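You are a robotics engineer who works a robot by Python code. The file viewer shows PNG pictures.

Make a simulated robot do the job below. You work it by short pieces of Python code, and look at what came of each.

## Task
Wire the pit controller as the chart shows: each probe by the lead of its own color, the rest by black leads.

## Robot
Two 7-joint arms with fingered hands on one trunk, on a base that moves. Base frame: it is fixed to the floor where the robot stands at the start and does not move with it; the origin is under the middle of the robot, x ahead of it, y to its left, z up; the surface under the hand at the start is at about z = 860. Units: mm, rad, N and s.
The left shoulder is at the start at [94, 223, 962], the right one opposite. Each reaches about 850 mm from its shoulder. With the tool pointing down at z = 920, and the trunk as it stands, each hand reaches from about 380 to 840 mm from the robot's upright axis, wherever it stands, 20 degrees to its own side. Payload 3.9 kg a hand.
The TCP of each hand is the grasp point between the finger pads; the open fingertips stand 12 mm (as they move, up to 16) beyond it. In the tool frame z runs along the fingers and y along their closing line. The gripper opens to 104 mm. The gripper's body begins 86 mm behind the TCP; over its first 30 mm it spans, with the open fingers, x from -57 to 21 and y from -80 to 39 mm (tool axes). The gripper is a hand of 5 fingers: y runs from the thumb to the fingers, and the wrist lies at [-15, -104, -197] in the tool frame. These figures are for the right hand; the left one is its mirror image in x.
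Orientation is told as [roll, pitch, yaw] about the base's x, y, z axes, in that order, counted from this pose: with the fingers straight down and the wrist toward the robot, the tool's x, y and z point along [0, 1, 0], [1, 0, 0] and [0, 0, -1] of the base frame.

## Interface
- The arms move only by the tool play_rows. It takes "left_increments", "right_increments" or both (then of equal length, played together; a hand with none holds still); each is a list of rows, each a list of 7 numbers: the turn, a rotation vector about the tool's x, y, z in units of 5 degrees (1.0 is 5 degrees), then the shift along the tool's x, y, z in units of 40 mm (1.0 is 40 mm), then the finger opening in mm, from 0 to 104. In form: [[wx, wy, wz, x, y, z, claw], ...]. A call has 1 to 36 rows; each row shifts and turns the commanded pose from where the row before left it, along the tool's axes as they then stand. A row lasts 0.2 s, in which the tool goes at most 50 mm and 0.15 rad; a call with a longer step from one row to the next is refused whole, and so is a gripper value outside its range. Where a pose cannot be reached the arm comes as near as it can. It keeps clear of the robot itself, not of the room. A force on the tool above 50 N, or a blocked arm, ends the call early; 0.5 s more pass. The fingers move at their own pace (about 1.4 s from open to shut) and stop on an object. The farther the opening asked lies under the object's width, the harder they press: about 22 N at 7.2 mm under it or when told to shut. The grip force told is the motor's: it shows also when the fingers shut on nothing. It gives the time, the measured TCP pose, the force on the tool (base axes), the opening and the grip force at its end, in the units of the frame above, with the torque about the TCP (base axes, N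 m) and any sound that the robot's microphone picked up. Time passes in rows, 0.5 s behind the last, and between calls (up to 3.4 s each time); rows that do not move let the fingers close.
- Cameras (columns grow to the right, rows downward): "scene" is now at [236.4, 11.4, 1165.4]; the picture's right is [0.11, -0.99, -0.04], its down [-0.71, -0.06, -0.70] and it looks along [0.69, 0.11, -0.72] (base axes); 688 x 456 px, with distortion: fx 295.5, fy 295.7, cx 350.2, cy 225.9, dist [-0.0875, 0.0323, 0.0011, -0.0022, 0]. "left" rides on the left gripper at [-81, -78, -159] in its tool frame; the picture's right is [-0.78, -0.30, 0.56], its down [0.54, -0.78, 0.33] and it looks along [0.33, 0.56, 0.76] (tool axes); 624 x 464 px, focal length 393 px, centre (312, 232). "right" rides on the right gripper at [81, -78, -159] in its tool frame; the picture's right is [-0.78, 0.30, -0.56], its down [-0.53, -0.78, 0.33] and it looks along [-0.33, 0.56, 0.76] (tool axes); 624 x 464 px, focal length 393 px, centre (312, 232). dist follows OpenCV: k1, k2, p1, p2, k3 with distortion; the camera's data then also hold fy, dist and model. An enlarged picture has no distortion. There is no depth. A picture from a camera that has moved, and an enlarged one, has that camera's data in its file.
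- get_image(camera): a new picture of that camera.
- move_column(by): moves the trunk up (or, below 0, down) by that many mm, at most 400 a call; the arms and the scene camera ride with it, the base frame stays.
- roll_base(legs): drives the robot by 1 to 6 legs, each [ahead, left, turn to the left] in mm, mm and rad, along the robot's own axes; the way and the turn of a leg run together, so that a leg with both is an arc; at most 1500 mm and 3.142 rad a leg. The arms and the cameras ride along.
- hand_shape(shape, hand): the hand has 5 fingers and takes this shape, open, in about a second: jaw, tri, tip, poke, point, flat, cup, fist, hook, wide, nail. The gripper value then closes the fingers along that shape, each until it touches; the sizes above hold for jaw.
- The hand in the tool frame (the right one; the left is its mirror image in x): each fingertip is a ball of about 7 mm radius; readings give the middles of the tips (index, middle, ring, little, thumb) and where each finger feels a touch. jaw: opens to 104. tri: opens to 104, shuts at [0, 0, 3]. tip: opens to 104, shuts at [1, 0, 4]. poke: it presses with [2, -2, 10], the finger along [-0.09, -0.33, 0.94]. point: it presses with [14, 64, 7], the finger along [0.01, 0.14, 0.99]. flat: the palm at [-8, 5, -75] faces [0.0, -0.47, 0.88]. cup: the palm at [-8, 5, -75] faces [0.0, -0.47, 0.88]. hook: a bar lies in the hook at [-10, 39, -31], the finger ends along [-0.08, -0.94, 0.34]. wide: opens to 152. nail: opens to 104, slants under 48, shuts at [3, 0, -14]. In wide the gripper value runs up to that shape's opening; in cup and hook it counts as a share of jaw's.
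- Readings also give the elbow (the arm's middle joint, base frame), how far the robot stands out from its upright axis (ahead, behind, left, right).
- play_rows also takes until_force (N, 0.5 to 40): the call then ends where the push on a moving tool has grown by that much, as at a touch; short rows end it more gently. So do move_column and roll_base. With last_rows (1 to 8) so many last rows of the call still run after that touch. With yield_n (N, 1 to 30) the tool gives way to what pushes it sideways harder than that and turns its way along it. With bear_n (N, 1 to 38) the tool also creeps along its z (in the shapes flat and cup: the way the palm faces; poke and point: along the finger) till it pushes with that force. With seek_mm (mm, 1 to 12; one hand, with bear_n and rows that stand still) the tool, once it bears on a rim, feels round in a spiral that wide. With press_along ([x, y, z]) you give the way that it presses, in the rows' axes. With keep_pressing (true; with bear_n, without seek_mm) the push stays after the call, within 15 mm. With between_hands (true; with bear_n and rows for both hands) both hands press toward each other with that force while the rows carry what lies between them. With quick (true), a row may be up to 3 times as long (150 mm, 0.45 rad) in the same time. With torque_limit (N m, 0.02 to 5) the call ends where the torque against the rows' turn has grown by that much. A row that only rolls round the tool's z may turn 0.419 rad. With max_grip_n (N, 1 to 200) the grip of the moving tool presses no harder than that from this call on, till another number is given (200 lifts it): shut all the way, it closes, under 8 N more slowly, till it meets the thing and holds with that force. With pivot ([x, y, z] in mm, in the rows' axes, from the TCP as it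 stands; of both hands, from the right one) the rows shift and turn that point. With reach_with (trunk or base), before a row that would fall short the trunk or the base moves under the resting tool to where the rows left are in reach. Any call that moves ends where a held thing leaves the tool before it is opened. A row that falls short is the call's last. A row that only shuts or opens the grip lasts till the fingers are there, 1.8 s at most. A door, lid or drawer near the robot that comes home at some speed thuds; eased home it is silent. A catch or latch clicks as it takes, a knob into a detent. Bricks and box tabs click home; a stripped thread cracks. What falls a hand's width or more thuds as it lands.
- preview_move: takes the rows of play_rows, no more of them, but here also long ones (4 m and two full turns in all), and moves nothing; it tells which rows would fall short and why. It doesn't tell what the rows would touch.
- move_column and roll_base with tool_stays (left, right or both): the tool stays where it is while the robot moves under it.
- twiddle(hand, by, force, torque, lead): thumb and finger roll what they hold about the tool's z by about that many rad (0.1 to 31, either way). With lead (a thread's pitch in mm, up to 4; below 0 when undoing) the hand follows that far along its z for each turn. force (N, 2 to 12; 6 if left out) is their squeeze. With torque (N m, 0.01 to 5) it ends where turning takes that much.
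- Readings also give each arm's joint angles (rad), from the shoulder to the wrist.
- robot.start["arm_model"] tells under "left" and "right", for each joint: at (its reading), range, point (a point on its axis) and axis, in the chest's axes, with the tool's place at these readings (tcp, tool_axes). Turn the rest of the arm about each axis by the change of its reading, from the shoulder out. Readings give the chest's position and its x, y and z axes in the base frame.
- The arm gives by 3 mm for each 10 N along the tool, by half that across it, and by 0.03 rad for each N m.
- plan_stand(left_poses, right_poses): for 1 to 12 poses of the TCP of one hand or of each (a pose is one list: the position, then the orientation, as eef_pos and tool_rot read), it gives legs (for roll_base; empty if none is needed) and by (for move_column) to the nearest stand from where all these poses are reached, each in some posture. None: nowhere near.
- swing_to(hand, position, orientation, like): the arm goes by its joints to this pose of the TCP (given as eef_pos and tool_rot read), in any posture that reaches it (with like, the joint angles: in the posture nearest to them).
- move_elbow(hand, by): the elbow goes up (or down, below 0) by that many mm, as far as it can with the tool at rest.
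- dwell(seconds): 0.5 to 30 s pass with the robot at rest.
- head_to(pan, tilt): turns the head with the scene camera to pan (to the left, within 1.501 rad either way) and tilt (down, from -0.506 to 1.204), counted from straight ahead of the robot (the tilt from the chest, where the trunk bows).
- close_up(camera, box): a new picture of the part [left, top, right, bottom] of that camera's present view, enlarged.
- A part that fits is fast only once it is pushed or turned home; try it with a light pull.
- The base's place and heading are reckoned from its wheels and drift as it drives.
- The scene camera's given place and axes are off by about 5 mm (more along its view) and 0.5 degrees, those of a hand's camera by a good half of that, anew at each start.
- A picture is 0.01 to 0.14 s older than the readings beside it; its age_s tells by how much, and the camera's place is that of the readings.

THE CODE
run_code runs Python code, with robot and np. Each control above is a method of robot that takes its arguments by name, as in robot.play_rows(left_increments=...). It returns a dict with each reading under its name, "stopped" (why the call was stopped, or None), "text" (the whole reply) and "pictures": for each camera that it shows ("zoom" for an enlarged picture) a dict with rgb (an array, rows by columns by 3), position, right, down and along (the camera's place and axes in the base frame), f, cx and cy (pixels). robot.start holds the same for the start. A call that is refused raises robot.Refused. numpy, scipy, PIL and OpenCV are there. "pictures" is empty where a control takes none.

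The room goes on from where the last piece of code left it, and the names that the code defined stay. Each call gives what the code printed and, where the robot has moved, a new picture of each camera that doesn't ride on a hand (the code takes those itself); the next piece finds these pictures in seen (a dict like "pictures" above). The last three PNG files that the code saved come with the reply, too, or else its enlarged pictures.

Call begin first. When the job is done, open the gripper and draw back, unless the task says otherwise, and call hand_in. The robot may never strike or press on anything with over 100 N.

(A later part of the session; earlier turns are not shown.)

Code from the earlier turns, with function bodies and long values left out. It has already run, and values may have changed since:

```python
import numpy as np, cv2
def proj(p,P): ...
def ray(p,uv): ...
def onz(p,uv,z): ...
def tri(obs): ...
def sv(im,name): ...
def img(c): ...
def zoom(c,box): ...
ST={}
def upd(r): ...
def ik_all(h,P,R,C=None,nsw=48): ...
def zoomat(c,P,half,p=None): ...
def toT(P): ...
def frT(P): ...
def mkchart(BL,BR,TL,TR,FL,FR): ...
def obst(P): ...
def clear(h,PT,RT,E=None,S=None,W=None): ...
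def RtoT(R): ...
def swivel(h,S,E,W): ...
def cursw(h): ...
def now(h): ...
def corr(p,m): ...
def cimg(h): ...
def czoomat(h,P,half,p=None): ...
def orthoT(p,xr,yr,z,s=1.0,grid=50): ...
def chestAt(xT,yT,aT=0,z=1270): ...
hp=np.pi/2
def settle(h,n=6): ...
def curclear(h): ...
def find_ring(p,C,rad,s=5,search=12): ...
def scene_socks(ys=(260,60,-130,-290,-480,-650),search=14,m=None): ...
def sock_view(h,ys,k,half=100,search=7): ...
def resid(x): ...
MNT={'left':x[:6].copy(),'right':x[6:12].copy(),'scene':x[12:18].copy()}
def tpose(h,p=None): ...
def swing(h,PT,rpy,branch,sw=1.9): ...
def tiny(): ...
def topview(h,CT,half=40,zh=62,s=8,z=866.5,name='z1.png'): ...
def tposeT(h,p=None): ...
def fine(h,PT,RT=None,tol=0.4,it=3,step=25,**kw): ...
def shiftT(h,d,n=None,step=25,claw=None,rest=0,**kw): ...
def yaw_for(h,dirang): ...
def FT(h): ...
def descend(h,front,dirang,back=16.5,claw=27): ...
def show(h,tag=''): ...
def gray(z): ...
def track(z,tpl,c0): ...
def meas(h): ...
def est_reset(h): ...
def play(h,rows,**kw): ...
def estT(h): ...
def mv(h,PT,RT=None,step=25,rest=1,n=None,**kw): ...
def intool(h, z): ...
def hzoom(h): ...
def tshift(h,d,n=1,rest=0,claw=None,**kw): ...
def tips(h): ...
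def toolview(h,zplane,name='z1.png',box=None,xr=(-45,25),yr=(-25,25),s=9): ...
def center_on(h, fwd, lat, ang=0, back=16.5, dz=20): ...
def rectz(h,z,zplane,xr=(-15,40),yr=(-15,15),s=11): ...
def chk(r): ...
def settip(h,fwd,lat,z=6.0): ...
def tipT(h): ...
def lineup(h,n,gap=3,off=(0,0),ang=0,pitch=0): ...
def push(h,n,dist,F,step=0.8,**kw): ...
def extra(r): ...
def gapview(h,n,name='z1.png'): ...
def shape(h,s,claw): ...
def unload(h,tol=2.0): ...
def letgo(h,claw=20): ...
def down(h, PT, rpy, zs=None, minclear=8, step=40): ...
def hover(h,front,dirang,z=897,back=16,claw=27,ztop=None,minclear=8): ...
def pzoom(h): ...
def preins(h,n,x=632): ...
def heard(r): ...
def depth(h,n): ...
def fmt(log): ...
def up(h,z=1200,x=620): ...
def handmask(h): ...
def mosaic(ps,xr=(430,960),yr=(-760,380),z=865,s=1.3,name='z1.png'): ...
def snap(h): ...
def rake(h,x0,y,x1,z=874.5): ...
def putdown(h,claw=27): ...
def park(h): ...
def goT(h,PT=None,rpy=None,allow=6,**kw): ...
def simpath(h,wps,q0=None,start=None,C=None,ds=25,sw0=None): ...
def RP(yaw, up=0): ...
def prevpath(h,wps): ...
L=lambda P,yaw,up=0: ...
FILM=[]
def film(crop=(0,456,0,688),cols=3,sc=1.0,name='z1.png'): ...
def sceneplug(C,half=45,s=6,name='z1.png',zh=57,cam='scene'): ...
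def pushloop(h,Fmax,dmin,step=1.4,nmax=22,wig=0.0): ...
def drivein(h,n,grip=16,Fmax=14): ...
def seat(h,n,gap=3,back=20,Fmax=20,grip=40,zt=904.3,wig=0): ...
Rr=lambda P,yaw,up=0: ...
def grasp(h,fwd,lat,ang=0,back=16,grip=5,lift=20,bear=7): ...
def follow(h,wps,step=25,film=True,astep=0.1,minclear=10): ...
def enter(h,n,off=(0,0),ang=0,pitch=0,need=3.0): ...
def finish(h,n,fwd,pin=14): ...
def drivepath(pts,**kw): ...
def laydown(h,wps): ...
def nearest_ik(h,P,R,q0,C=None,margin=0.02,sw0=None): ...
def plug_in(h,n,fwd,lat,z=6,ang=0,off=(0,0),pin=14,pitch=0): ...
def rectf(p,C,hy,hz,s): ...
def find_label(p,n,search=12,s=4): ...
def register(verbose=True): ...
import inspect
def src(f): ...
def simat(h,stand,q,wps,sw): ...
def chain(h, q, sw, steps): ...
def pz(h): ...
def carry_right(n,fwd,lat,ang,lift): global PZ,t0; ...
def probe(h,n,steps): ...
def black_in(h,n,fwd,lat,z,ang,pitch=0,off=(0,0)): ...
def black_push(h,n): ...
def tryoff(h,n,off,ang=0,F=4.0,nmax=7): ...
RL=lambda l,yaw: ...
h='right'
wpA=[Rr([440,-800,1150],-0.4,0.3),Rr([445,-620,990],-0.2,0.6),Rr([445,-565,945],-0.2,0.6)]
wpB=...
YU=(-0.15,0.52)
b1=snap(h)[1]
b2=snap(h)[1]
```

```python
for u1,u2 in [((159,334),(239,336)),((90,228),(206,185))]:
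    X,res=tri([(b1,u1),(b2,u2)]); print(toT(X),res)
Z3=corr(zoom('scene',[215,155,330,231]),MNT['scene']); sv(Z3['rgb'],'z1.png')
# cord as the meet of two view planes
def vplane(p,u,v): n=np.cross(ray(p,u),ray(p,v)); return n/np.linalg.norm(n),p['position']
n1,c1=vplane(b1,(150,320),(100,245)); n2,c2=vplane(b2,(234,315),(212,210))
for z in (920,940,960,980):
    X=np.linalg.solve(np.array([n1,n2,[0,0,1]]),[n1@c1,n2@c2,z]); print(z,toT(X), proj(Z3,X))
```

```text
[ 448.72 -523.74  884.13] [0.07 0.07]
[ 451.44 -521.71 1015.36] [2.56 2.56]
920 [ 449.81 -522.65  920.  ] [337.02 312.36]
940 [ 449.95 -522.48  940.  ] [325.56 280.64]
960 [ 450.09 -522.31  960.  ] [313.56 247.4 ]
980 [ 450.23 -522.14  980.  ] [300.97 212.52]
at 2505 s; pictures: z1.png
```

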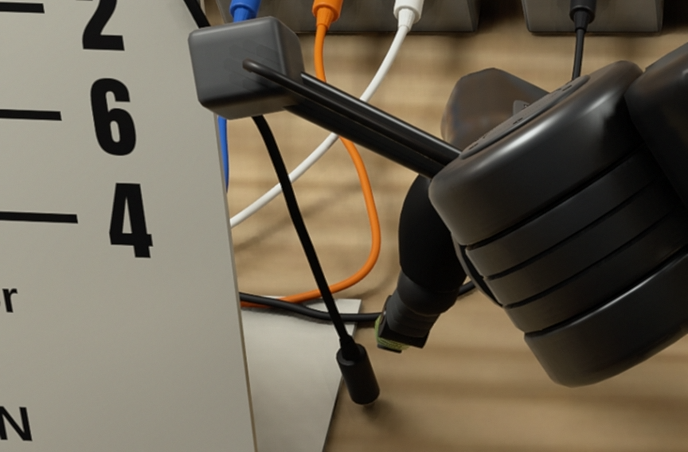

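```python
R=RP(*YU)('right'); FILM.clear()
r=mv(h,[451.6,-511,940],R,step=6,until_force=2.5,rest=1); print(r['stopped'])
tshift(h,[0,0,0],n=5,claw=0,max_grip_n=8); tips(h); sv(zoom(h,[180,150,420,400])['rgb'],'z1.png')
for P in ([451,-535,975],[455,-540,1060],[462,-542,1130]):
    r=mv(h,P,R,step=5,until_force=2.5,rest=0); print(P,r['stopped'],FT(h).round(1)); FILM.append(zoom('scene',[170,70,400,222])['rgb'])
    if r['stopped']: break
film(cols=3,sc=0.75,name='z2.png'); sv(img(h)['rgb'],'z3.png'); tips(h)
```

```text
None
  tips [2.0, 1.9, 2.7] [-9.6, -4.2, -55.6] [-1.1, -8.5, 3.4] touch [[7.6, 4.3, 4.6], [-9.0, 2.5, 3.8], None, None, [-1.0, -8.6, 5.3]] w 0.0 g 8.1 F [0.2 0.2 0.3]
[451, -535, 975] None [-0.1 -0.1  0.5]
[455, -540, 1060] None [-0.3  0.2 -0.2]
[462, -542, 1130] None [ 0.7  0.7 -0.9]
  tips [1.7, 3.5, 3.7] [-9.0, -1.9, -59.5] [-1.1, -7.1, 2.8] touch [[7.6, 4.3, 4.6], [-9.0, 2.5, 3.8], None, None, [-1.0, -8.6, 5.3]] w 0.0 g 7.8 F [ 0.7  0.7 -0.9]
at 2524 s; pictures: scene, z1.png, z2.png, z3.png
```

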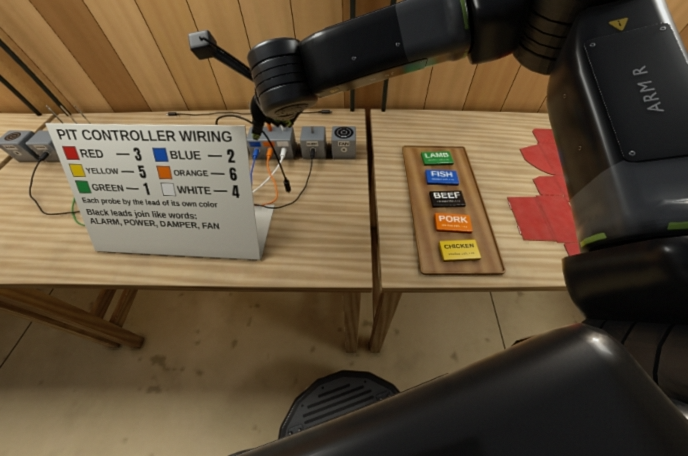

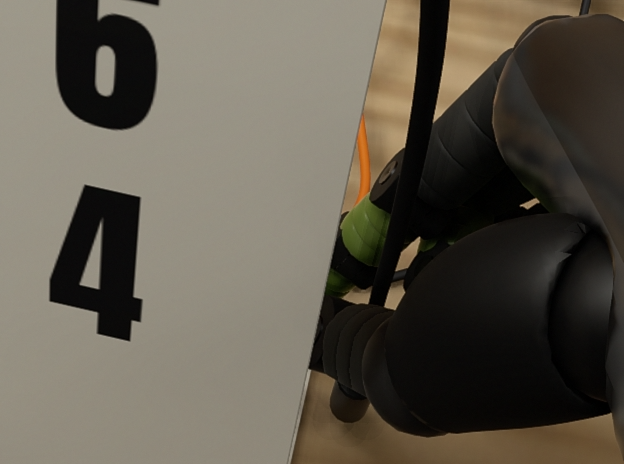

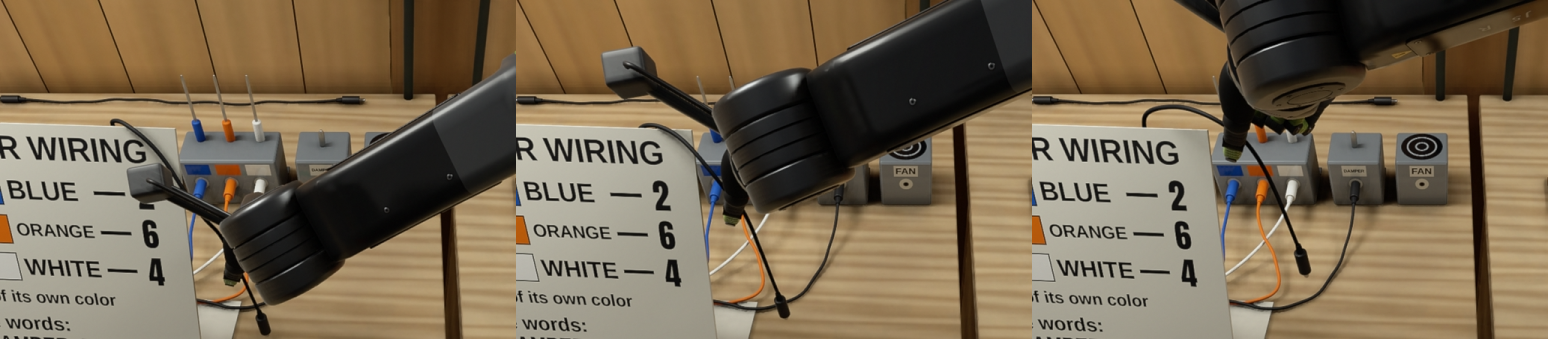

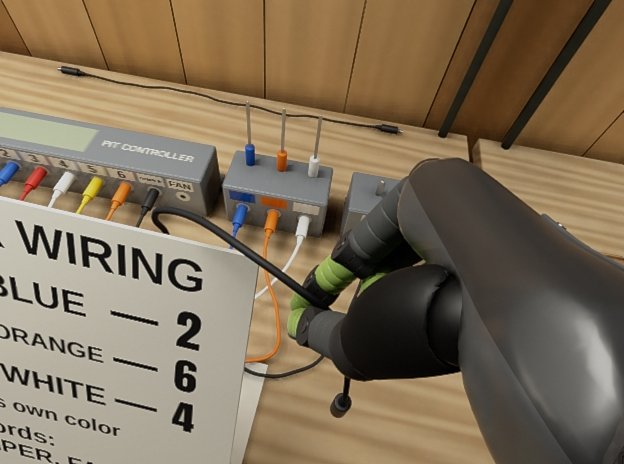

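```python
FILM.clear()
for P,yu in (([480,-540,1200],(-0.15,0.5)),([520,-530,1270],(-0.2,0.5)),([565,-530,1340],(-0.3,0.5))):
    s=simpath(h,[Rr(P,*yu)]); assert s['ok'],s
    r=mv(h,P,RP(*yu)('right'),step=8,until_force=2.5,rest=0); print(P,r['stopped'],FT(h).round(1)); FILM.append(zoom('scene',[130,20,430,220])['rgb'])
    if r['stopped']: break
film(cols=3,sc=0.75,name='z2.png'); sv(img(h)['rgb'],'z3.png'); tips(h)
```

```text
[480, -540, 1200] None [-0.2  0.2  0.1]
[520, -530, 1270] None [-0.4  0.8 -0.7]
[565, -530, 1340] None [-0.3 -0.5 -0.4]
  tips [2.0, 1.1, 4.2] [-9.0, -1.9, -59.5] [-1.9, -6.7, 3.5] touch [[7.6, 4.3, 4.6], [-9.0, 2.5, 3.8], None, None, [-1.0, -8.6, 5.3]] w 0.0 g 8.4 F [-0.3 -0.5 -0.4]
at 2542 s; pictures: scene, z2.png, z3.png
```

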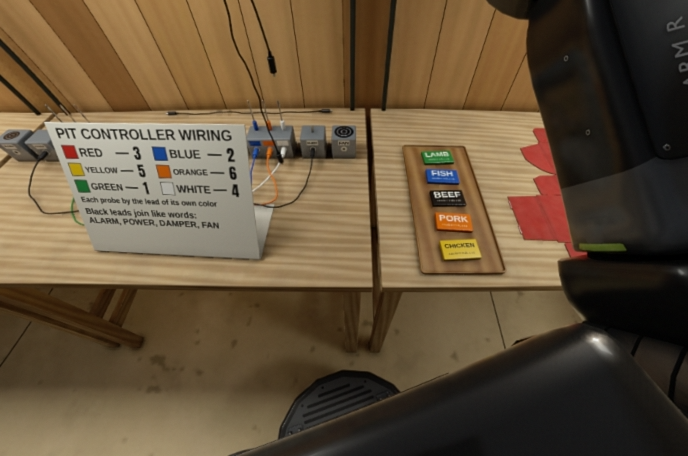

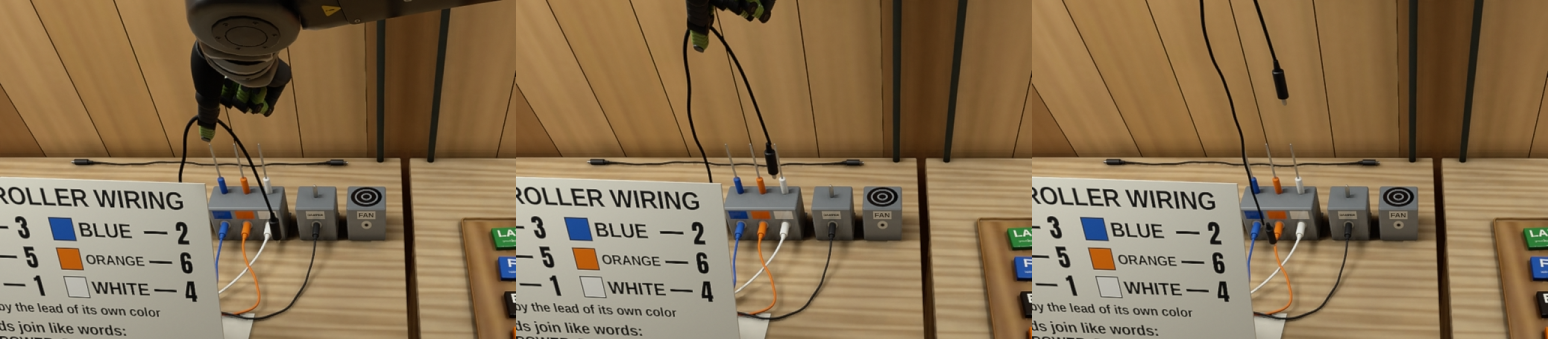

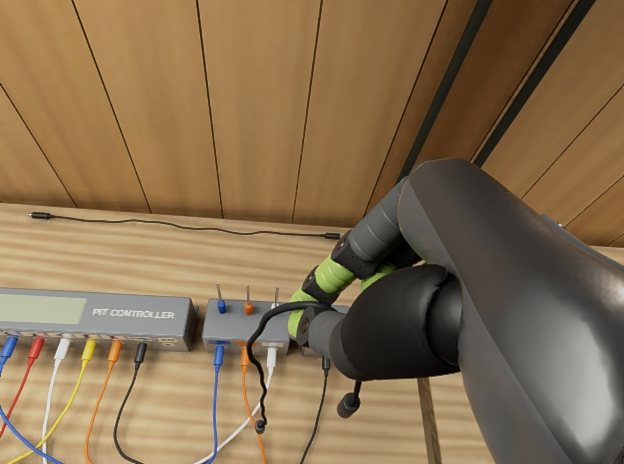

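```python
YU=(-0.3,0.5)
s=simpath(h,[Rr([600,-700,1340],*YU),Rr([600,-700,1260],*YU),Rr([440,-700,1160],*YU),Rr([365,-700,1020],*YU),Rr([360,-600,900],*YU)]); print(s)
mv(h,[575,-600,1345],RP(*YU)('right'),step=10,rest=0); mv(h,[600,-700,1340],RP(*YU)('right'),step=10,rest=3)
c1=snap(h)[1]; S4=corr(img('scene'),MNT['scene']); sv(c1['rgb'],'z1.png')
```

```text
{'ok': True, 'jump': 0.11, 'q2': 0.78, 'q': array([ 1.49,  0.29, -2.2 ,  1.95, -2.7 ,  1.36, -0.25]), 'sw': 1.93, 'dsw': 0.03, 'worst': {'table': (34.7, 'h0')}}
at 2552 s; pictures: scene, z1.png
```

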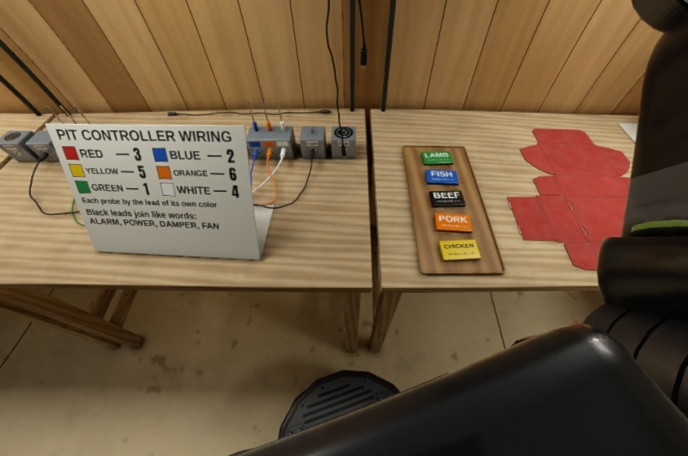

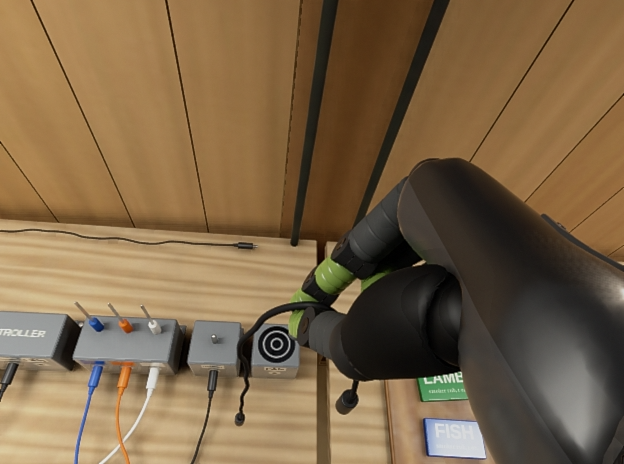

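```python
for nm,u1,u2 in [('A',(239.5,420),(343,151)),('B',(346,403),(363,57))]:
    X,res=tri([(c1,u1),(S4,u2)]); print(nm,toT(X),res)
```

```text
A [ 607.91 -675.16  958.52] [21.05 21.05]
B [ 584.16 -741.87 1209.91] [1.62 1.62]
at 2552 s; pictures: none, as the robot has not moved
```

```python
FILM.clear(); R=RP(*YU)('right')
for P in ([610,-700,1275],[585,-700,1240],[520,-700,1205],[445,-700,1150],[388,-700,1065],[370,-700,1012],[364,-655,965],[360,-605,895]):
    r=mv(h,P,R,step=12,until_force=None,rest=1) if False else mv(h,P,R,step=12,rest=1)
    FILM.append(zoom('scene',[220,110,460,300])['rgb'])
    if r['stopped']: print(r['stopped']); break
film(cols=4,sc=0.55,name='z2.png'); sv(img(h)['rgb'],'z3.png'); now(h)
```

```text
right T [ 360.5 -604.1  895.3] rpy [0.5, 0.001, -0.297] F [-0.8 -0.4  0.8] w 0.0 g 7.6 sw 1.86 q [ 1.43  0.33 -2.14  1.96 -2.74  1.39 -0.3 ] {'table': (30.0, 'h0')}
at 2574 s; pictures: scene, z2.png, z3.png
```

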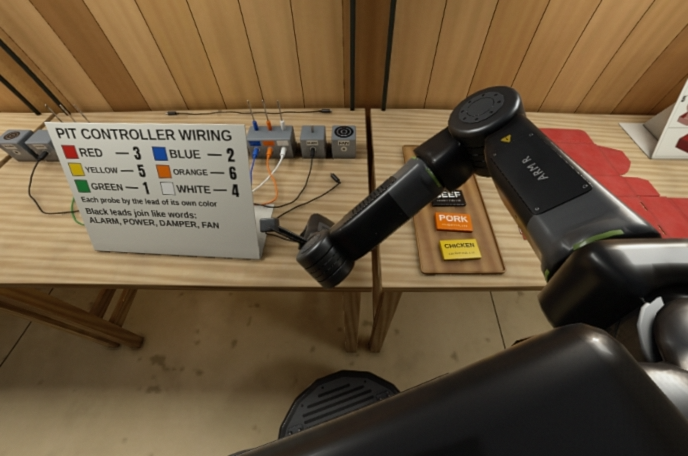

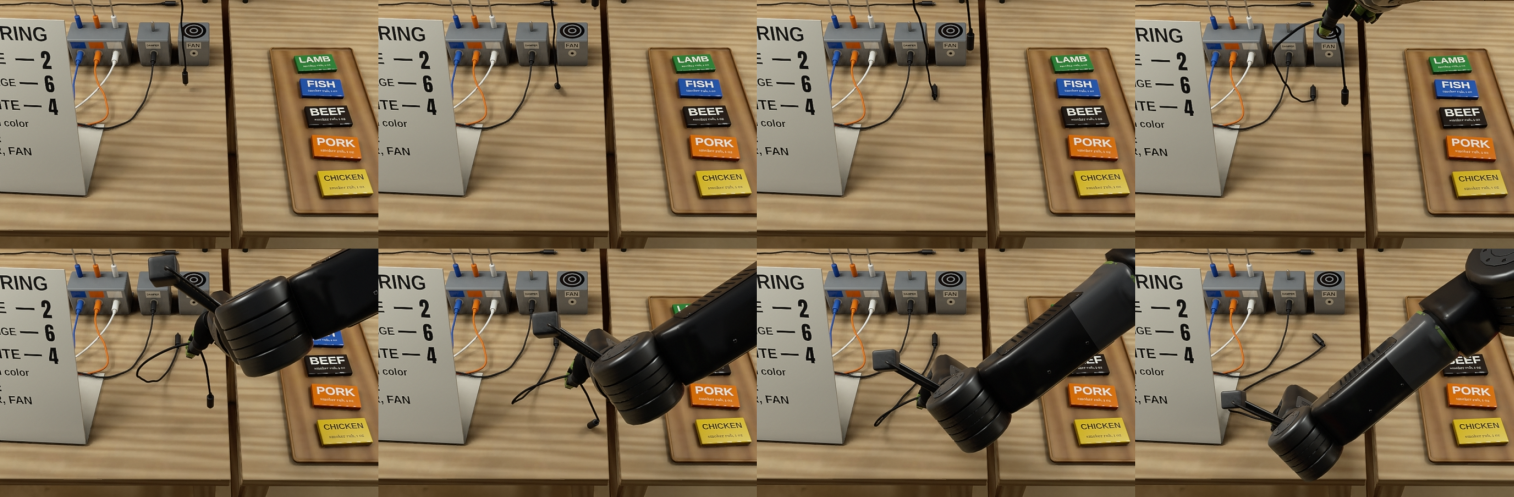

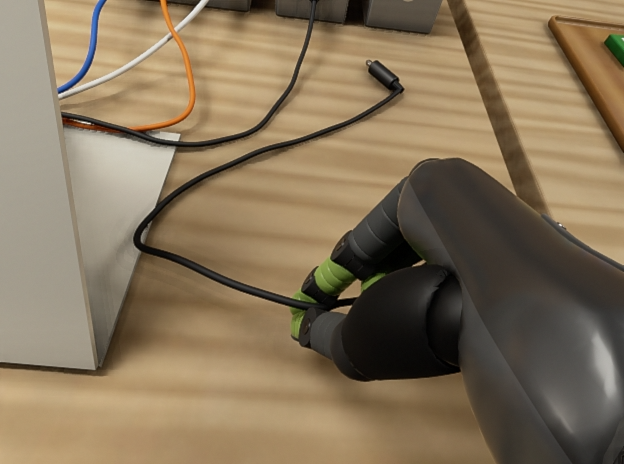

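```python
tshift(h,[0,0,0],n=4,claw=45,max_grip_n=200); r=shiftT(h,[0,0,50],step=8,rest=1); sv(img(h)['rgb'],'z3.png')
goT(h,[420,-800,1150],[0,0,-0.9],step=30); upd(robot.dwell(seconds=0.5))
p=corr(img('scene'),MNT['scene']); z=corr(zoomat('scene',frT([460,-650,866]),80,p),MNT['scene']); sv(orthoT(z,(280,690),(-800,-480),865.7,2.2,20),'z1.png')
```

```text
right T [ 419.  -799.1 1152.1] rpy [-0.004, 0.002, -0.9] F [ 0.7  0.  -0.1] w 43.9 g 0.0 sw 2.00 q [ 2.16  0.63 -2.04  1.95 -1.59  1.81 -0.75] {}
at 2581 s; pictures: scene, z3.png, z1.png
```

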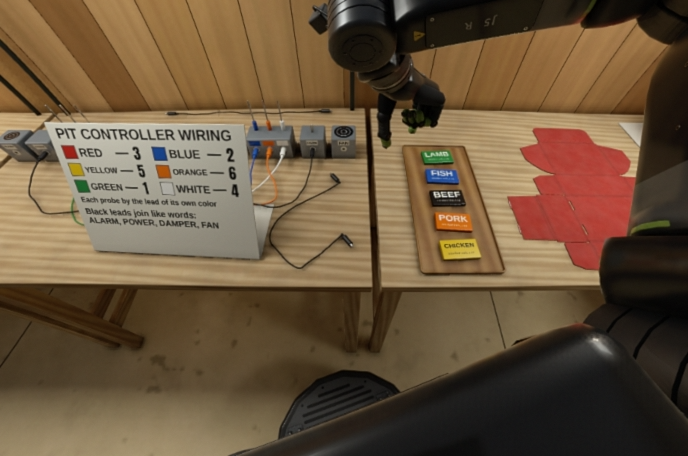

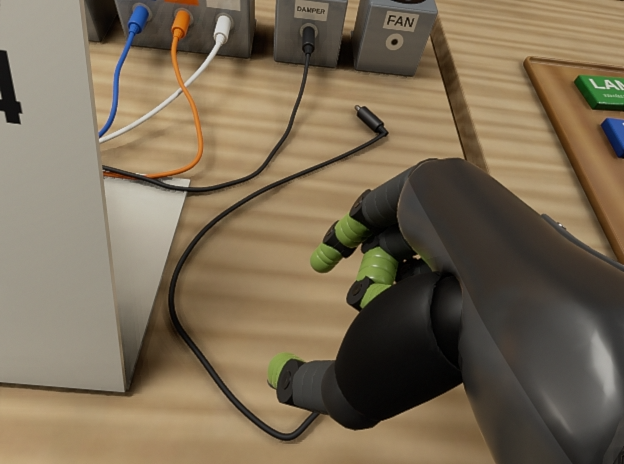

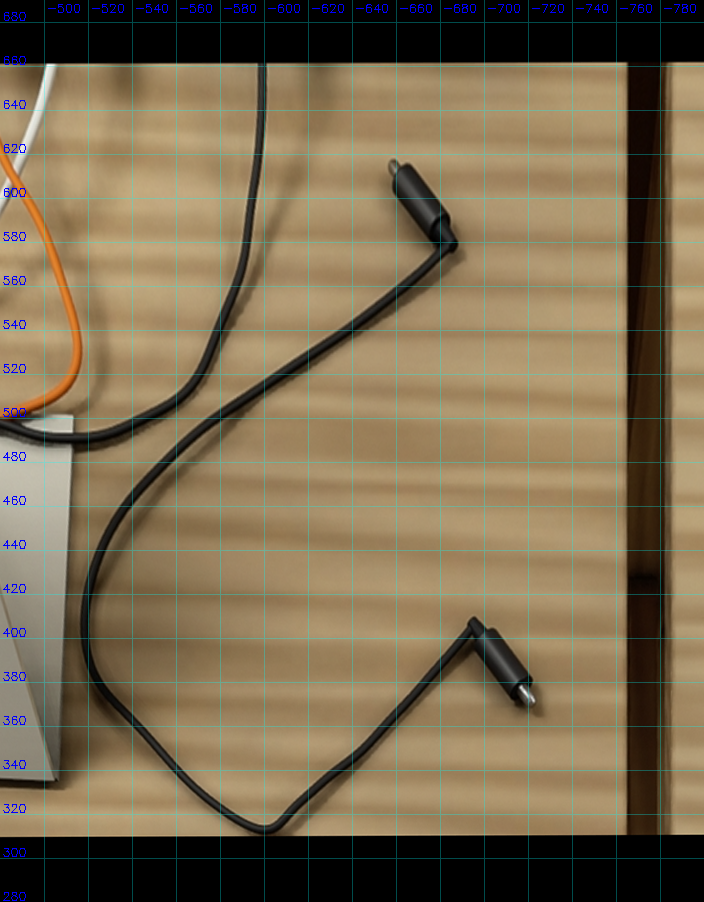

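```python
goT(h,[450,-830,1240],[0,0,-0.75],step=35,quiet=True); shape(h,'tri',26)
drivepath([(-60,-720,0),(-60,-270,0),(205,-270,0)]); register(); now(h); now('left')
p=corr(img('scene'),MNT['scene'])
CHn=[k for k,v in globals().items() if isinstance(v,np.ndarray) and v.ndim==2 and v.shape[1]==3 and len(v)>1000]; print(CHn)
im=p['rgb'].copy()
for k in CHn[:1]:
    for X in globals()[k][::7]:
        u=proj(p,frT(X)); cv2.circle(im,(int(u[0]),int(u[1])),0,(255,0,0),-1)
sv(cv2.resize(im[200:420,200:600],None,fx=2.5,fy=2.5),'z2.png')
z=corr(zoomat('scene',frT([500,-680,866]),85,p),MNT['scene']); sv(orthoT(z,(340,660),(-780,-600),865.7,2.8,20),'z1.png')
```

```text
base T [ 195. -271.    0.] 0.006 t 2591.9 []
reg n=27 shift [-1.2  -4.61 -1.54] rms 0.08 base [ 197. -268.    0.]
right T [ 648.1 -536.1 1240.3] rpy [0.002, -0.008, -1.077] F [0.2 0.4 0.4] w 26.1 g 0.0 sw 1.98 q [ 2.36  0.72 -2.06  1.86 -1.58  1.8  -1.13] {}
left T [ 581.1   82.6 1230.1] rpy [0.003, 0.001, 1.319] F [-0.  -0.3  0.5] w 24.3 g 0.0 sw 1.90 q [ 2.53  0.94 -2.21  2.03 -1.56  1.9  -1.01] {}
[]
at 2594 s; pictures: scene, z2.png, z1.png
```

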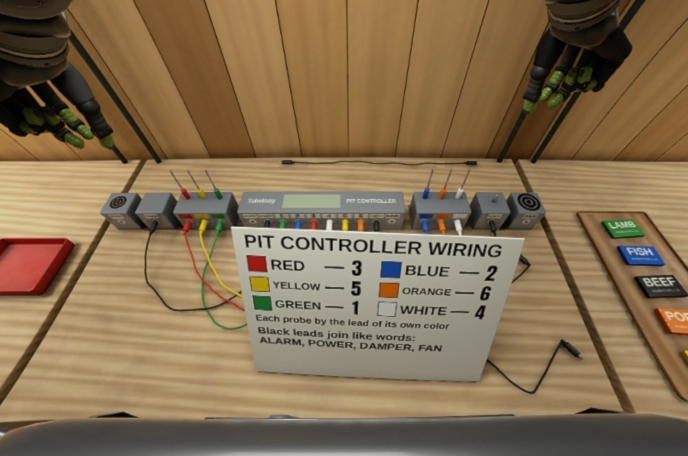

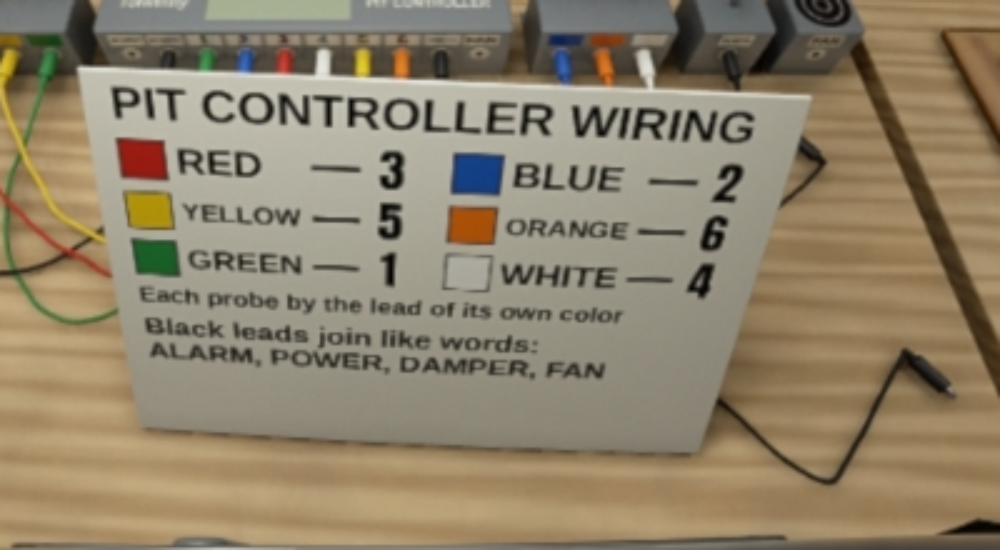

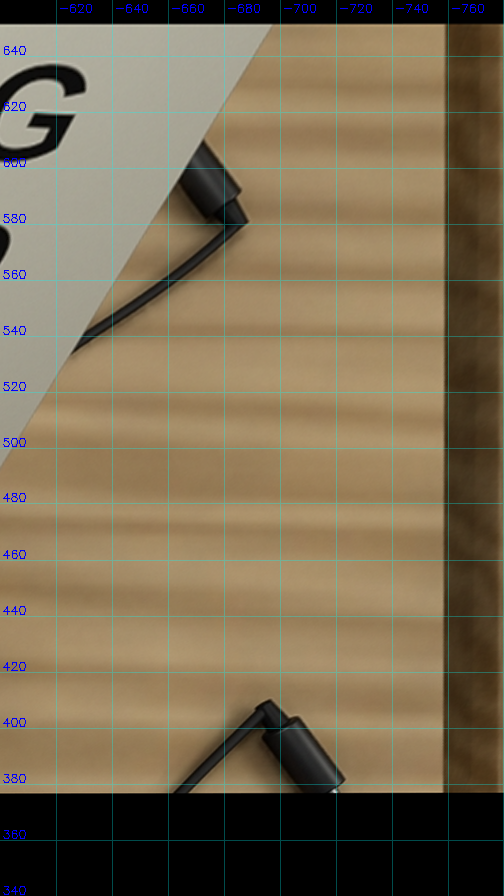

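```python
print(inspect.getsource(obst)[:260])
for k,v in list(globals().items()):
    if type(v).__name__ in ('cKDTree','KDTree'):
        D=v.data; b=D[D[:,2]<863]; print(k, 'front corners', b[np.argmin(b[:,0]-b[:,1])], b[np.argmin(b[:,0]+b[:,1])])
print('now BL',toT(onz(p,(257,371.5),860)),'BR',toT(onz(p,(480,381),860)))
da=0.616
_=hover(h,[612,-663],da,claw=26)
```

```text
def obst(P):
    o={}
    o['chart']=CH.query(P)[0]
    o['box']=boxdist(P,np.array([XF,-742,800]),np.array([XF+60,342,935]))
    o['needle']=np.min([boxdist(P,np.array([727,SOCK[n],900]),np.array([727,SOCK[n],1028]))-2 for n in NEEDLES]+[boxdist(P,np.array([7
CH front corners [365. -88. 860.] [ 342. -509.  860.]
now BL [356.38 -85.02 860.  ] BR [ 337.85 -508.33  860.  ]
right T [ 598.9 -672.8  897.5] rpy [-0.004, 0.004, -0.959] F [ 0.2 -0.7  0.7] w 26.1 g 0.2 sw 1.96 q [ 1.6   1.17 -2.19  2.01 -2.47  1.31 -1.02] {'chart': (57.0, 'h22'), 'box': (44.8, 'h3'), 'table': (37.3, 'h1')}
at 2602 s; pictures: scene, z1.png
```

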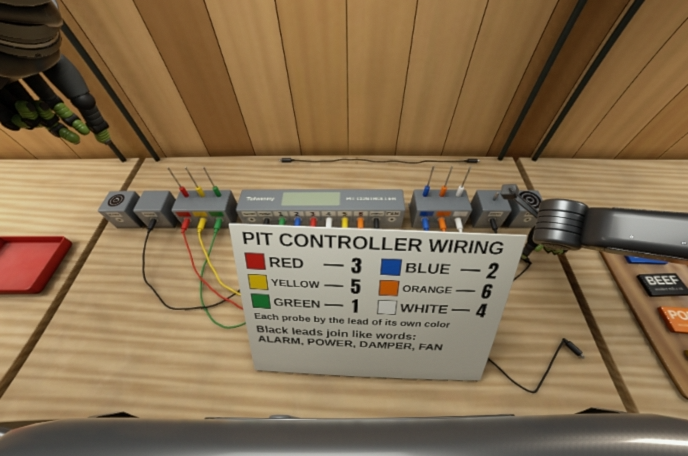

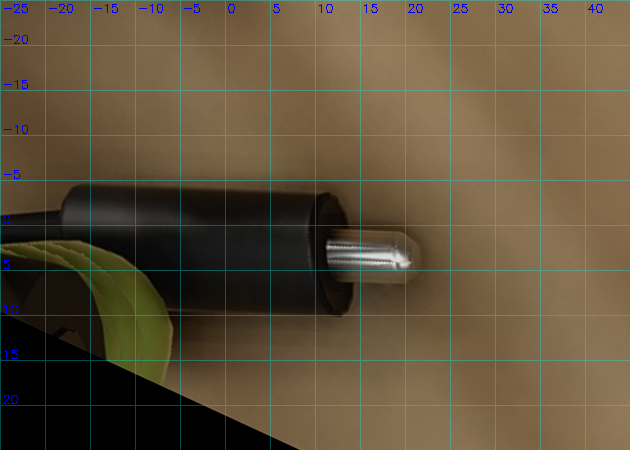

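```python
grasp(h,11.8,1.3,0.04,back=16.2,lift=25); t0=ST['time_s']
follow(h,[Rr([612,-690,930],-1.35)],step=25,film=False,minclear=5)
preins(h,'FAN'); print(ST['time_s']-t0)
```

```text
touch z 872.1 [-1.7 -1.   8.2]
  tips [9.3, 8.8, 4.3] [-9.3, 8.9, 4.0] [-0.2, -14.0, 2.8] touch [[9.0, 4.4, 4.8], [-9.6, 4.0, 4.1], None, None, [-0.9, -8.2, 3.8]] w 5.0 g 5.5 F [-0.2  0.5  0.1]
  at [ 613. -689.  931.] t 2610.4 tz [4.2, 4.2, 4.4]
right T [ 631.5 -697.5  905.4] rpy [-0.004, 0.002, -1.572] F [-0.4 -0.2 -0.2] w 4.4 g 4.9 sw 1.93 q [ 1.52  0.99 -2.05  1.68 -2.13  1.53 -0.71] {'box': (32.5, 'h3'), 'needle': (70.9, 'h14'), 'table': (45.3, 'h1')}
  tips [9.2, 8.9, 3.7] [-9.3, 8.9, 4.0] [-0.2, -14.1, 4.5] touch [[8.3, 4.0, 3.8], [-9.3, 2.6, 4.1], None, None, [-0.3, -8.9, 4.0]] w 4.4 g 4.9 F [-0.4 -0.2 -0.2]
4.300000000000182
at 2613 s; pictures: scene, z1.png
```

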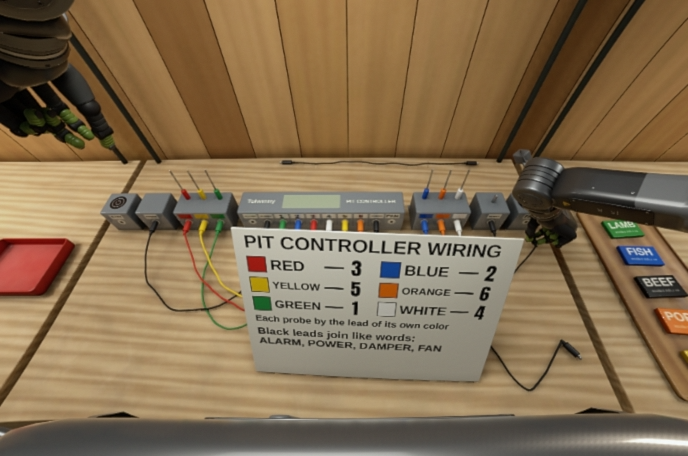

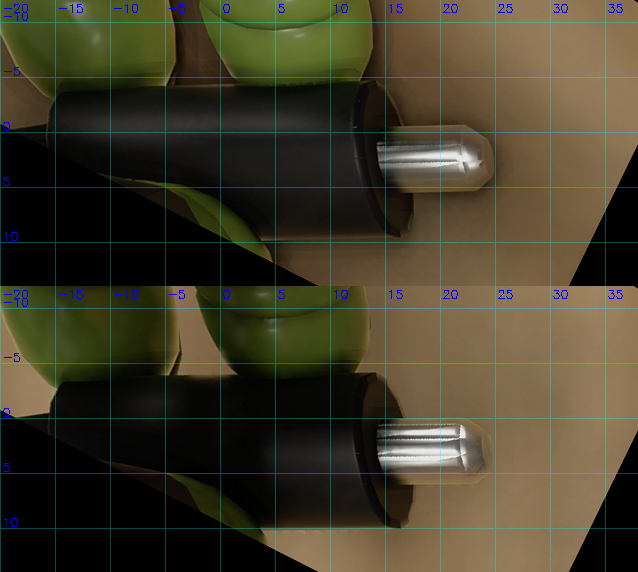

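```python
settip(h,24.7,3.0,5.8)
ok=enter(h,'FAN',ang=-0.005); print(ok)
a=rectz(h,pzoom(h),6,xr=(-25,20),yr=(-12,8))
probe(h,'FAN',[[0.7,0,0]])
sv(np.vstack([a,rectz(h,pzoom(h),6,xr=(-25,20),yr=(-12,8))]),'z1.png'); tips(h)
```

```text
enter FAN (0, 0) -1.3:-2 -0.5:-3 0.3:-4 [-4.1 -0.2 -0.2]
False
[0.7, 0, 0] depth 1.6 [-3.5  1.   0.2] None
  tips [8.8, 8.2, 2.4] [-9.3, 8.9, 4.0] [-0.6, -14.0, 4.6] touch [[9.2, 2.5, 3.9], [-9.0, 4.4, 4.1], None, None, [-1.1, -8.4, 5.3]] w 4.4 g 5.0 F [-3.5  1.   0.2]
at 2619 s; pictures: scene, z1.png
```

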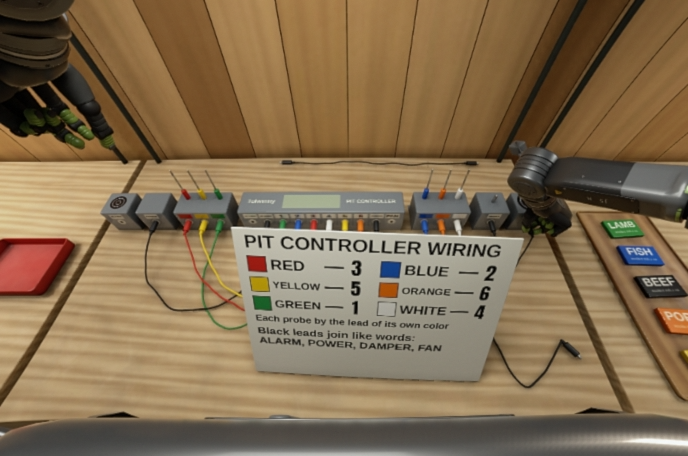

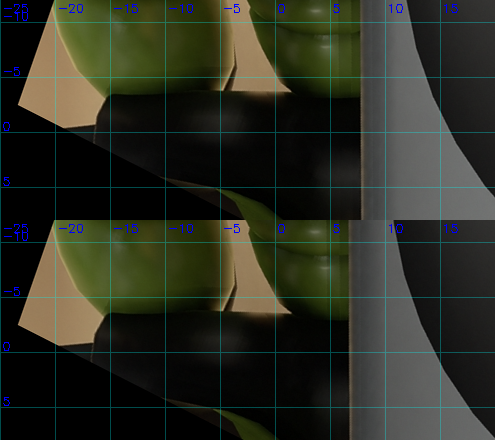

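```python
probe(h,'FAN',[[0.8,0.2,0]])
if FT(h)[0]>-6.5: print(black_push(h,'FAN'))
```

```text
[0.8, 0.2, 0] depth 1.3 [-4.   0.2  0.9] None
  >> ['heard: snap']
  push 22.9:-5,0,1 22.3:-7,0,1 20.6:-9,-1,1 20.5:-9,0,2 20.4:-11,1,2 19.9:-12,0,0 18.0:-12,1,1 17.8:-12,0,0 17.3:-15,2,2 16.6:-17,0,1 snap 2
  tips [7.6, 7.3, 2.7] [-9.8, 6.7, 3.2] [-0.2, -12.5, 3.5] touch [[16.1, 22.1, -25.7], [-10.2, 2.6, 4.4], None, None, [0.2, -8.2, 4.4]] w 3.9 g 18.2 F [-17.2   0.4   0.7]
2
at 2639 s; pictures: scene, z1.png
```

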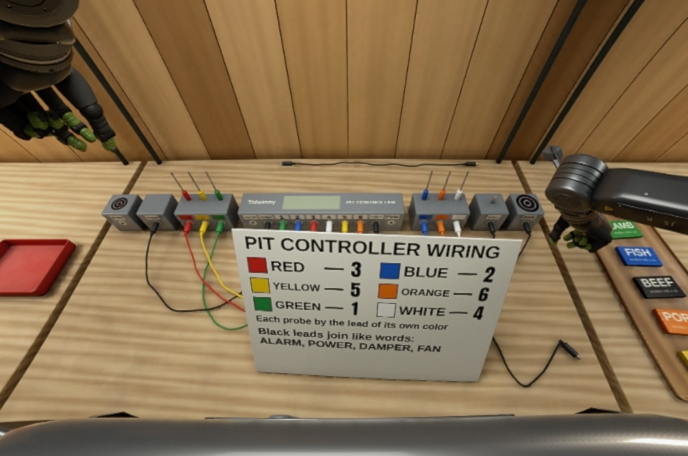

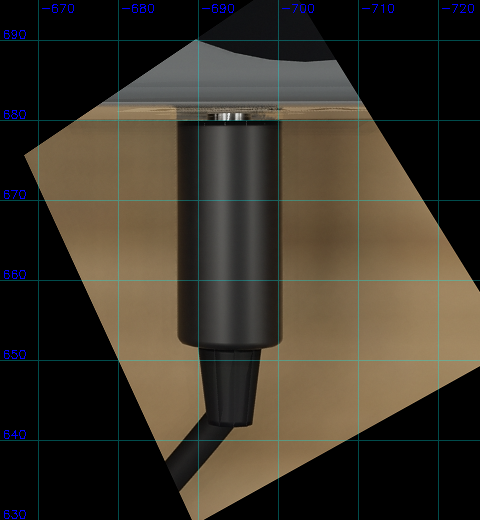

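```python
s=seat(h,'FAN',gap=2,back=20,Fmax=16); print(s)
if s>=0: letgo(h)
else: shiftT(h,[0,0,30],step=10)
im,p=gapview(h,'FAN',None); sv(im,'z1.png')
da=-2.534; c=np.array([379,-717])-16*np.array([np.cos(da),np.sin(da)])
wp=[Rr([560,-730,1050],-2.1),Rr([470,-720,1050],-3.1),Rr([c[0],c[1],1000],da-hp)]
car=[Rr([420,-700,960],-3.8),Rr([500,-660,1010],-3.0),Rr([590,-590,1030],-2.1),Rr([615,-500,1030],-1.65),Rr([625,-400,1010],-hp)]
print(simpath(h,wp+[Rr([c[0],c[1],873],da-hp)]+car+[Rr([632,-363,950],-hp),Rr([660,-363,905],-hp)]))
```

```text
tips [1.5, 7.9, 3.5] [-9.5, -2.5, -53.8] [-0.3, -12.0, 3.8] touch [[1.3, 4.3, 5.2], None, None, None, [-0.3, -7.8, 4.8]] w 5.0 g 22.0 F [-1.3 -0.7  0. ]
  push 21.4:-2,0,0 21.2:-4,-0,1 20.7:-6,-1,1 21.0:-10,-0,1 21.0:-9,0,1 19.7:-12,2,1 19.6:-13,-0,0 19.8:-15,1,2 18.6:-17,2,1 snap 0
0
{'ok': False, 'jump': 0.1, 'q2': 1.55, 'q': array([ 1.44,  0.11, -1.97,  1.3 , -1.8 ,  1.75, -0.32]), 'sw': 1.83, 'dsw': 0.26, 'worst': {'chart': (42.2, 'upper'), 'box': (4.0, 'h3'), 'needle': (52.4, 'h3'), 'table': (13.0, 'h0')}}
at 2664 s; pictures: scene, z1.png
```

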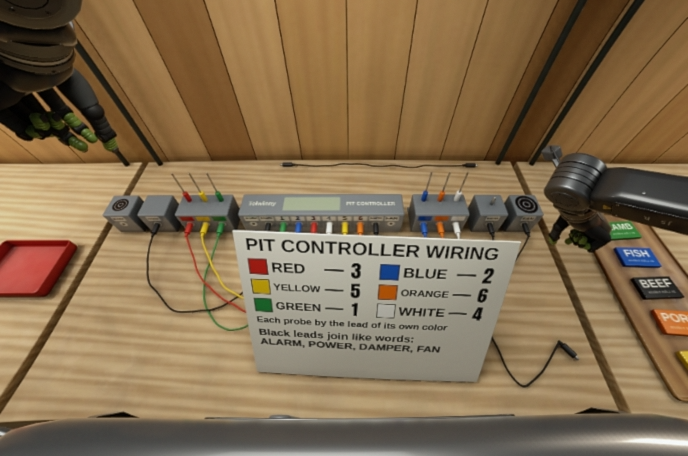

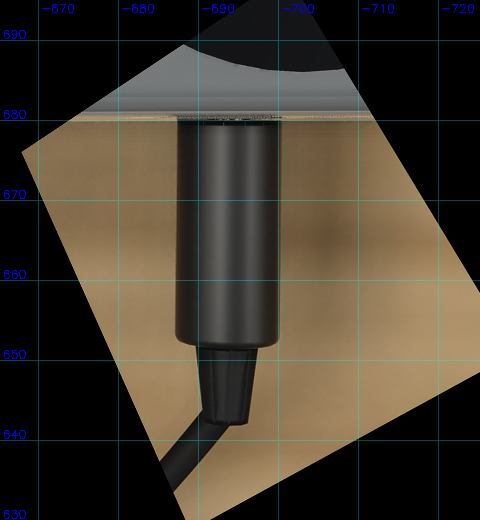

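```python
goT(h,[600,-700,1100],[0,0,-hp],quiet=True); shape(h,'tri',26)
for st in [(200,-330,-0.05),(200,-330,-0.15),(215,-350,-0.1),(170,-330,0.0)]:
    chain(h,ST[h+'_joint angles'],cursw(h),[(st,True,wp+[Rr([c[0],c[1],873],da-hp)]),(st,False,car+[Rr([632,-363,950],-hp),Rr([660,-363,905],-hp)])])
```

```text
(200, -330, -0.05) from [ 577. -781. 1097.] {'ok': False, 'jump': 0.13, 'q2': 1.54, 'q': array([-0.11,  1.31, -0.34,  1.88, -1.35,  1.45,  1.18]), 'sw': 1.64, 'dsw': 0.19, 'worst': {'table': (13.0, 'h0')}}
   head dist [400, 407, 443, 505, 584]
   stays q [-0.11  1.31 -0.34  1.88 -1.35  1.45  1.18]
(200, -330, -0.05) from [ 392. -708.  873.] {'ok': True, 'jump': 0.09, 'q2': 1.4, 'q': array([ 1.35, -0.1 , -1.82,  1.08, -1.91,  1.86, -0.39]), 'sw': 1.66, 'dsw': 0.19, 'worst': {'chart': (10.7, 'upper'), 'box': (4.0, 'h3'), 'needle': (52.4, 'h3'), 'table': (34.8, 'h0')}}
   head dist [584, 512, 430, 363, 323, 338, 395, 447]
(200, -330, -0.15) from [ 530. -817. 1097.] {'ok': False, 'jump': 0.13, 'q2': 1.46, 'q': array([ 0.53,  1.28, -0.99,  1.81, -1.31,  1.43,  1.16]), 'sw': 1.67, 'dsw': 0.2, 'worst': {'table': (13.0, 'h0')}}
   head dist [400, 397, 431, 491, 572]
   stays q [ 0.53  1.28 -0.99  1.81 -1.31  1.43  1.16]
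(200, -330, -0.15) from [ 392. -708.  873.] {'ok': True, 'jump': 0.09, 'q2': 1.3, 'q': array([ 1.35, -0.24, -1.86,  0.96, -1.91,  1.83, -0.48]), 'sw': 1.69, 'dsw': 0.15, 'worst': {'chart': (6.3, 'fore'), 'box': (4.0, 'h3'), 'needle': (52.4, 'h3'), 'table': (34.8, 'h0')}}
   head dist [572, 500, 421, 358, 322, 341, 399, 451]
(215, -350, -0.1) from [ 569. -820. 1097.] {'ok': False, 'jump': 0.15, 'q2': 1.56, 'q': array([ 0.1 ,  1.3 , -0.58,  1.93, -1.37,  1.41,  1.23]), 'sw': 1.64, 'dsw': 0.19, 'worst': {'table': (13.0, 'h0')}}
   head dist [400, 382, 416, 479, 562]
   stays q [ 0.1   1.3  -0.58  1.93 -1.37  1.41  1.23]
(215, -350, -0.1) from [ 392. -708.  873.] {'ok': True, 'jump': 0.1, 'q2': 1.35, 'q': array([ 1.34, -0.2 , -1.83,  1.03, -1.91,  1.87, -0.39]), 'sw': 1.64, 'dsw': 0.18, 'worst': {'chart': (9.1, 'upper'), 'box': (4.0, 'h3'), 'needle': (52.4, 'h3'), 'table': (34.8, 'h0')}}
   head dist [562, 488, 406, 344, 311, 333, 393, 444]
(170, -330, 0.0) from [ 569. -762. 1097.] {'ok': False, 'jump': 0.11, 'q2': 1.55, 'q': array([-0.06,  1.32, -0.38,  1.82, -1.32,  1.44,  1.17]), 'sw': 1.66, 'dsw': 0.17, 'worst': {'table': (13.0, 'h0')}}
   head dist [400, 429, 462, 517, 595]
   stays q [-0.06  1.32 -0.38  1.82 -1.32  1.44  1.17]
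(170, -330, 0.0) from [ 392. -708.  873.] {'ok': True, 'jump': 0.09, 'q2': 1.4, 'q': array([ 1.34, -0.08, -1.79,  0.97, -1.95,  1.85, -0.48]), 'sw': 1.64, 'dsw': 0.17, 'worst': {'chart': (2.7, 'fore'), 'box': (4.0, 'h3'), 'needle': (52.4, 'h3'), 'table': (34.8, 'h0')}}
   head dist [595, 527, 451, 386, 344, 356, 411, 463]
at 2669 s; pictures: scene
```

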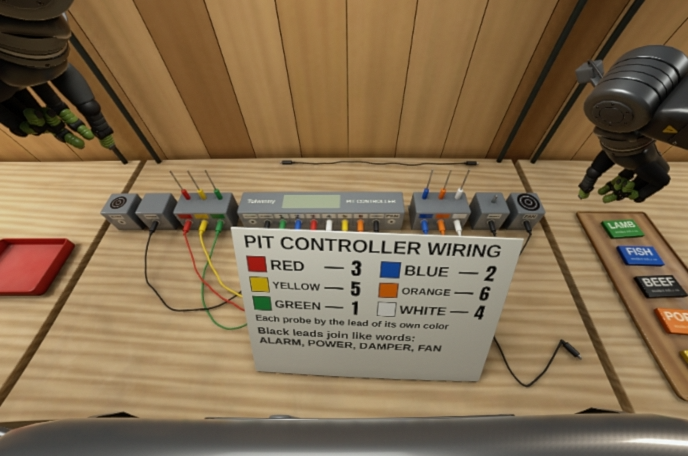

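```python
wp=[Rr([480,-710,1080],-2.2),Rr([430,-710,1050],-3.1),Rr([c[0],c[1],1000],da-hp)]
car1=[Rr([420,-700,960],-3.8),Rr([500,-660,1010],-3.0),Rr([580,-600,1030],-2.1)]
car2=[Rr([615,-500,1030],-1.65),Rr([625,-400,1010],-hp)]
for st in [(60,-270,0),(60,-330,-0.1),(20,-330,0)]:
    chain(h,ST[h+'_joint angles'],cursw(h),[(st,True,wp+[Rr([c[0],c[1],873],da-hp)]),(st,False,car1),((205,-262,0),False,car2+[Rr([632,-363,950],-hp),Rr([660,-363,905],-hp)])])
```

```text
(60, -270, 0) from [ 459. -702. 1097.] {'ok': True, 'jump': 0.09, 'q2': 1.33, 'q': array([ 0.85,  1.18, -1.2 ,  1.28, -1.19,  1.57,  0.94]), 'sw': 1.68, 'dsw': 0.26, 'worst': {'table': (13.0, 'h0')}}
   head dist [400, 466, 533, 584, 667]
   stays q [ 0.85  1.18 -1.2   1.28 -1.19  1.57  0.94]
(60, -270, 0) from [ 392. -708.  873.] {'ok': True, 'jump': 0.1, 'q2': 1.18, 'q': array([ 1.59,  0.56, -1.77,  1.14, -1.77,  1.99, -0.5 ]), 'sw': 1.74, 'dsw': 0.2, 'worst': {'chart': (74.6, 'h19'), 'table': (34.8, 'h0')}}
   head dist [667, 608, 551, 486]
   stays q [ 1.74  0.9  -1.93  1.87 -1.59  1.97 -0.1 ]
(205, -262, 0) from [ 580. -600. 1030.] {'ok': True, 'jump': 0.07, 'q2': 0.85, 'q': array([ 1.41,  0.17, -1.88,  1.37, -1.87,  1.82, -0.32]), 'sw': 1.74, 'dsw': 0.06, 'worst': {'chart': (26.8, 'upper'), 'box': (4.0, 'h3'), 'needle': (52.4, 'h3'), 'table': (45.0, 'h0')}}
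   head dist [395, 339, 333, 384, 437]
(60, -330, -0.1) from [ 414. -800. 1097.] {'ok': True, 'jump': 0.11, 'q2': 1.13, 'q': array([ 1.07,  1.02, -1.46,  1.35, -1.16,  1.48,  1.07]), 'sw': 1.68, 'dsw': 0.27, 'worst': {'table': (13.0, 'h0')}}
   head dist [400, 417, 480, 534, 614]
   stays q [ 1.07  1.02 -1.46  1.35 -1.16  1.48  1.07]
(60, -330, -0.1) from [ 392. -708.  873.] {'ok': True, 'jump': 0.1, 'q2': 1.01, 'q': array([ 1.62,  0.26, -1.84,  0.97, -1.68,  1.96, -0.49]), 'sw': 1.82, 'dsw': 0.23, 'worst': {'chart': (74.6, 'h19'), 'table': (34.8, 'h0')}}
   head dist [614, 557, 508, 457]
   stays q [ 1.74  0.9  -1.93  1.87 -1.59  1.97 -0.1 ]
(205, -262, 0) from [ 580. -600. 1030.] {'ok': True, 'jump': 0.07, 'q2': 0.84, 'q': array([ 1.44,  0.16, -1.93,  1.37, -1.83,  1.79, -0.31]), 'sw': 1.79, 'dsw': 0.03, 'worst': {'chart': (34.6, 'upper'), 'box': (4.0, 'h3'), 'needle': (52.4, 'h3'), 'table': (45.0, 'h0')}}
   head dist [395, 339, 333, 384, 437]
(20, -330, 0) from [ 419. -762. 1097.] {'ok': True, 'jump': 0.09, 'q2': 1.18, 'q': array([ 1.04,  1.06, -1.42,  1.27, -1.14,  1.49,  1.05]), 'sw': 1.68, 'dsw': 0.28, 'worst': {'table': (13.0, 'h0')}}
   head dist [400, 453, 515, 559, 640]
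   stays q [ 1.04  1.06 -1.42  1.27 -1.14  1.49  1.05]
(20, -330, 0) from [ 392. -708.  873.] {'ok': True, 'jump': 0.11, 'q2': 1.04, 'q': array([ 1.58,  0.3 , -1.79,  0.82, -1.75,  1.97, -0.58]), 'sw': 1.77, 'dsw': 0.26, 'worst': {'chart': (74.6, 'h19'), 'table': (34.8, 'h0')}}
   head dist [640, 587, 543, 493]
   stays q [ 1.74  0.9  -1.93  1.87 -1.59  1.97 -0.1 ]
(205, -262, 0) from [ 580. -600. 1030.] {'ok': True, 'jump': 0.07, 'q2': 0.85, 'q': array([ 1.44,  0.16, -1.93,  1.37, -1.83,  1.79, -0.31]), 'sw': 1.79, 'dsw': 0.03, 'worst': {'chart': (34.6, 'upper'), 'box': (4.0, 'h3'), 'needle': (52.4, 'h3'), 'table': (45.0, 'h0')}}
   head dist [395, 339, 333, 384, 437]
at 2669 s; pictures: none, as the robot has not moved
```

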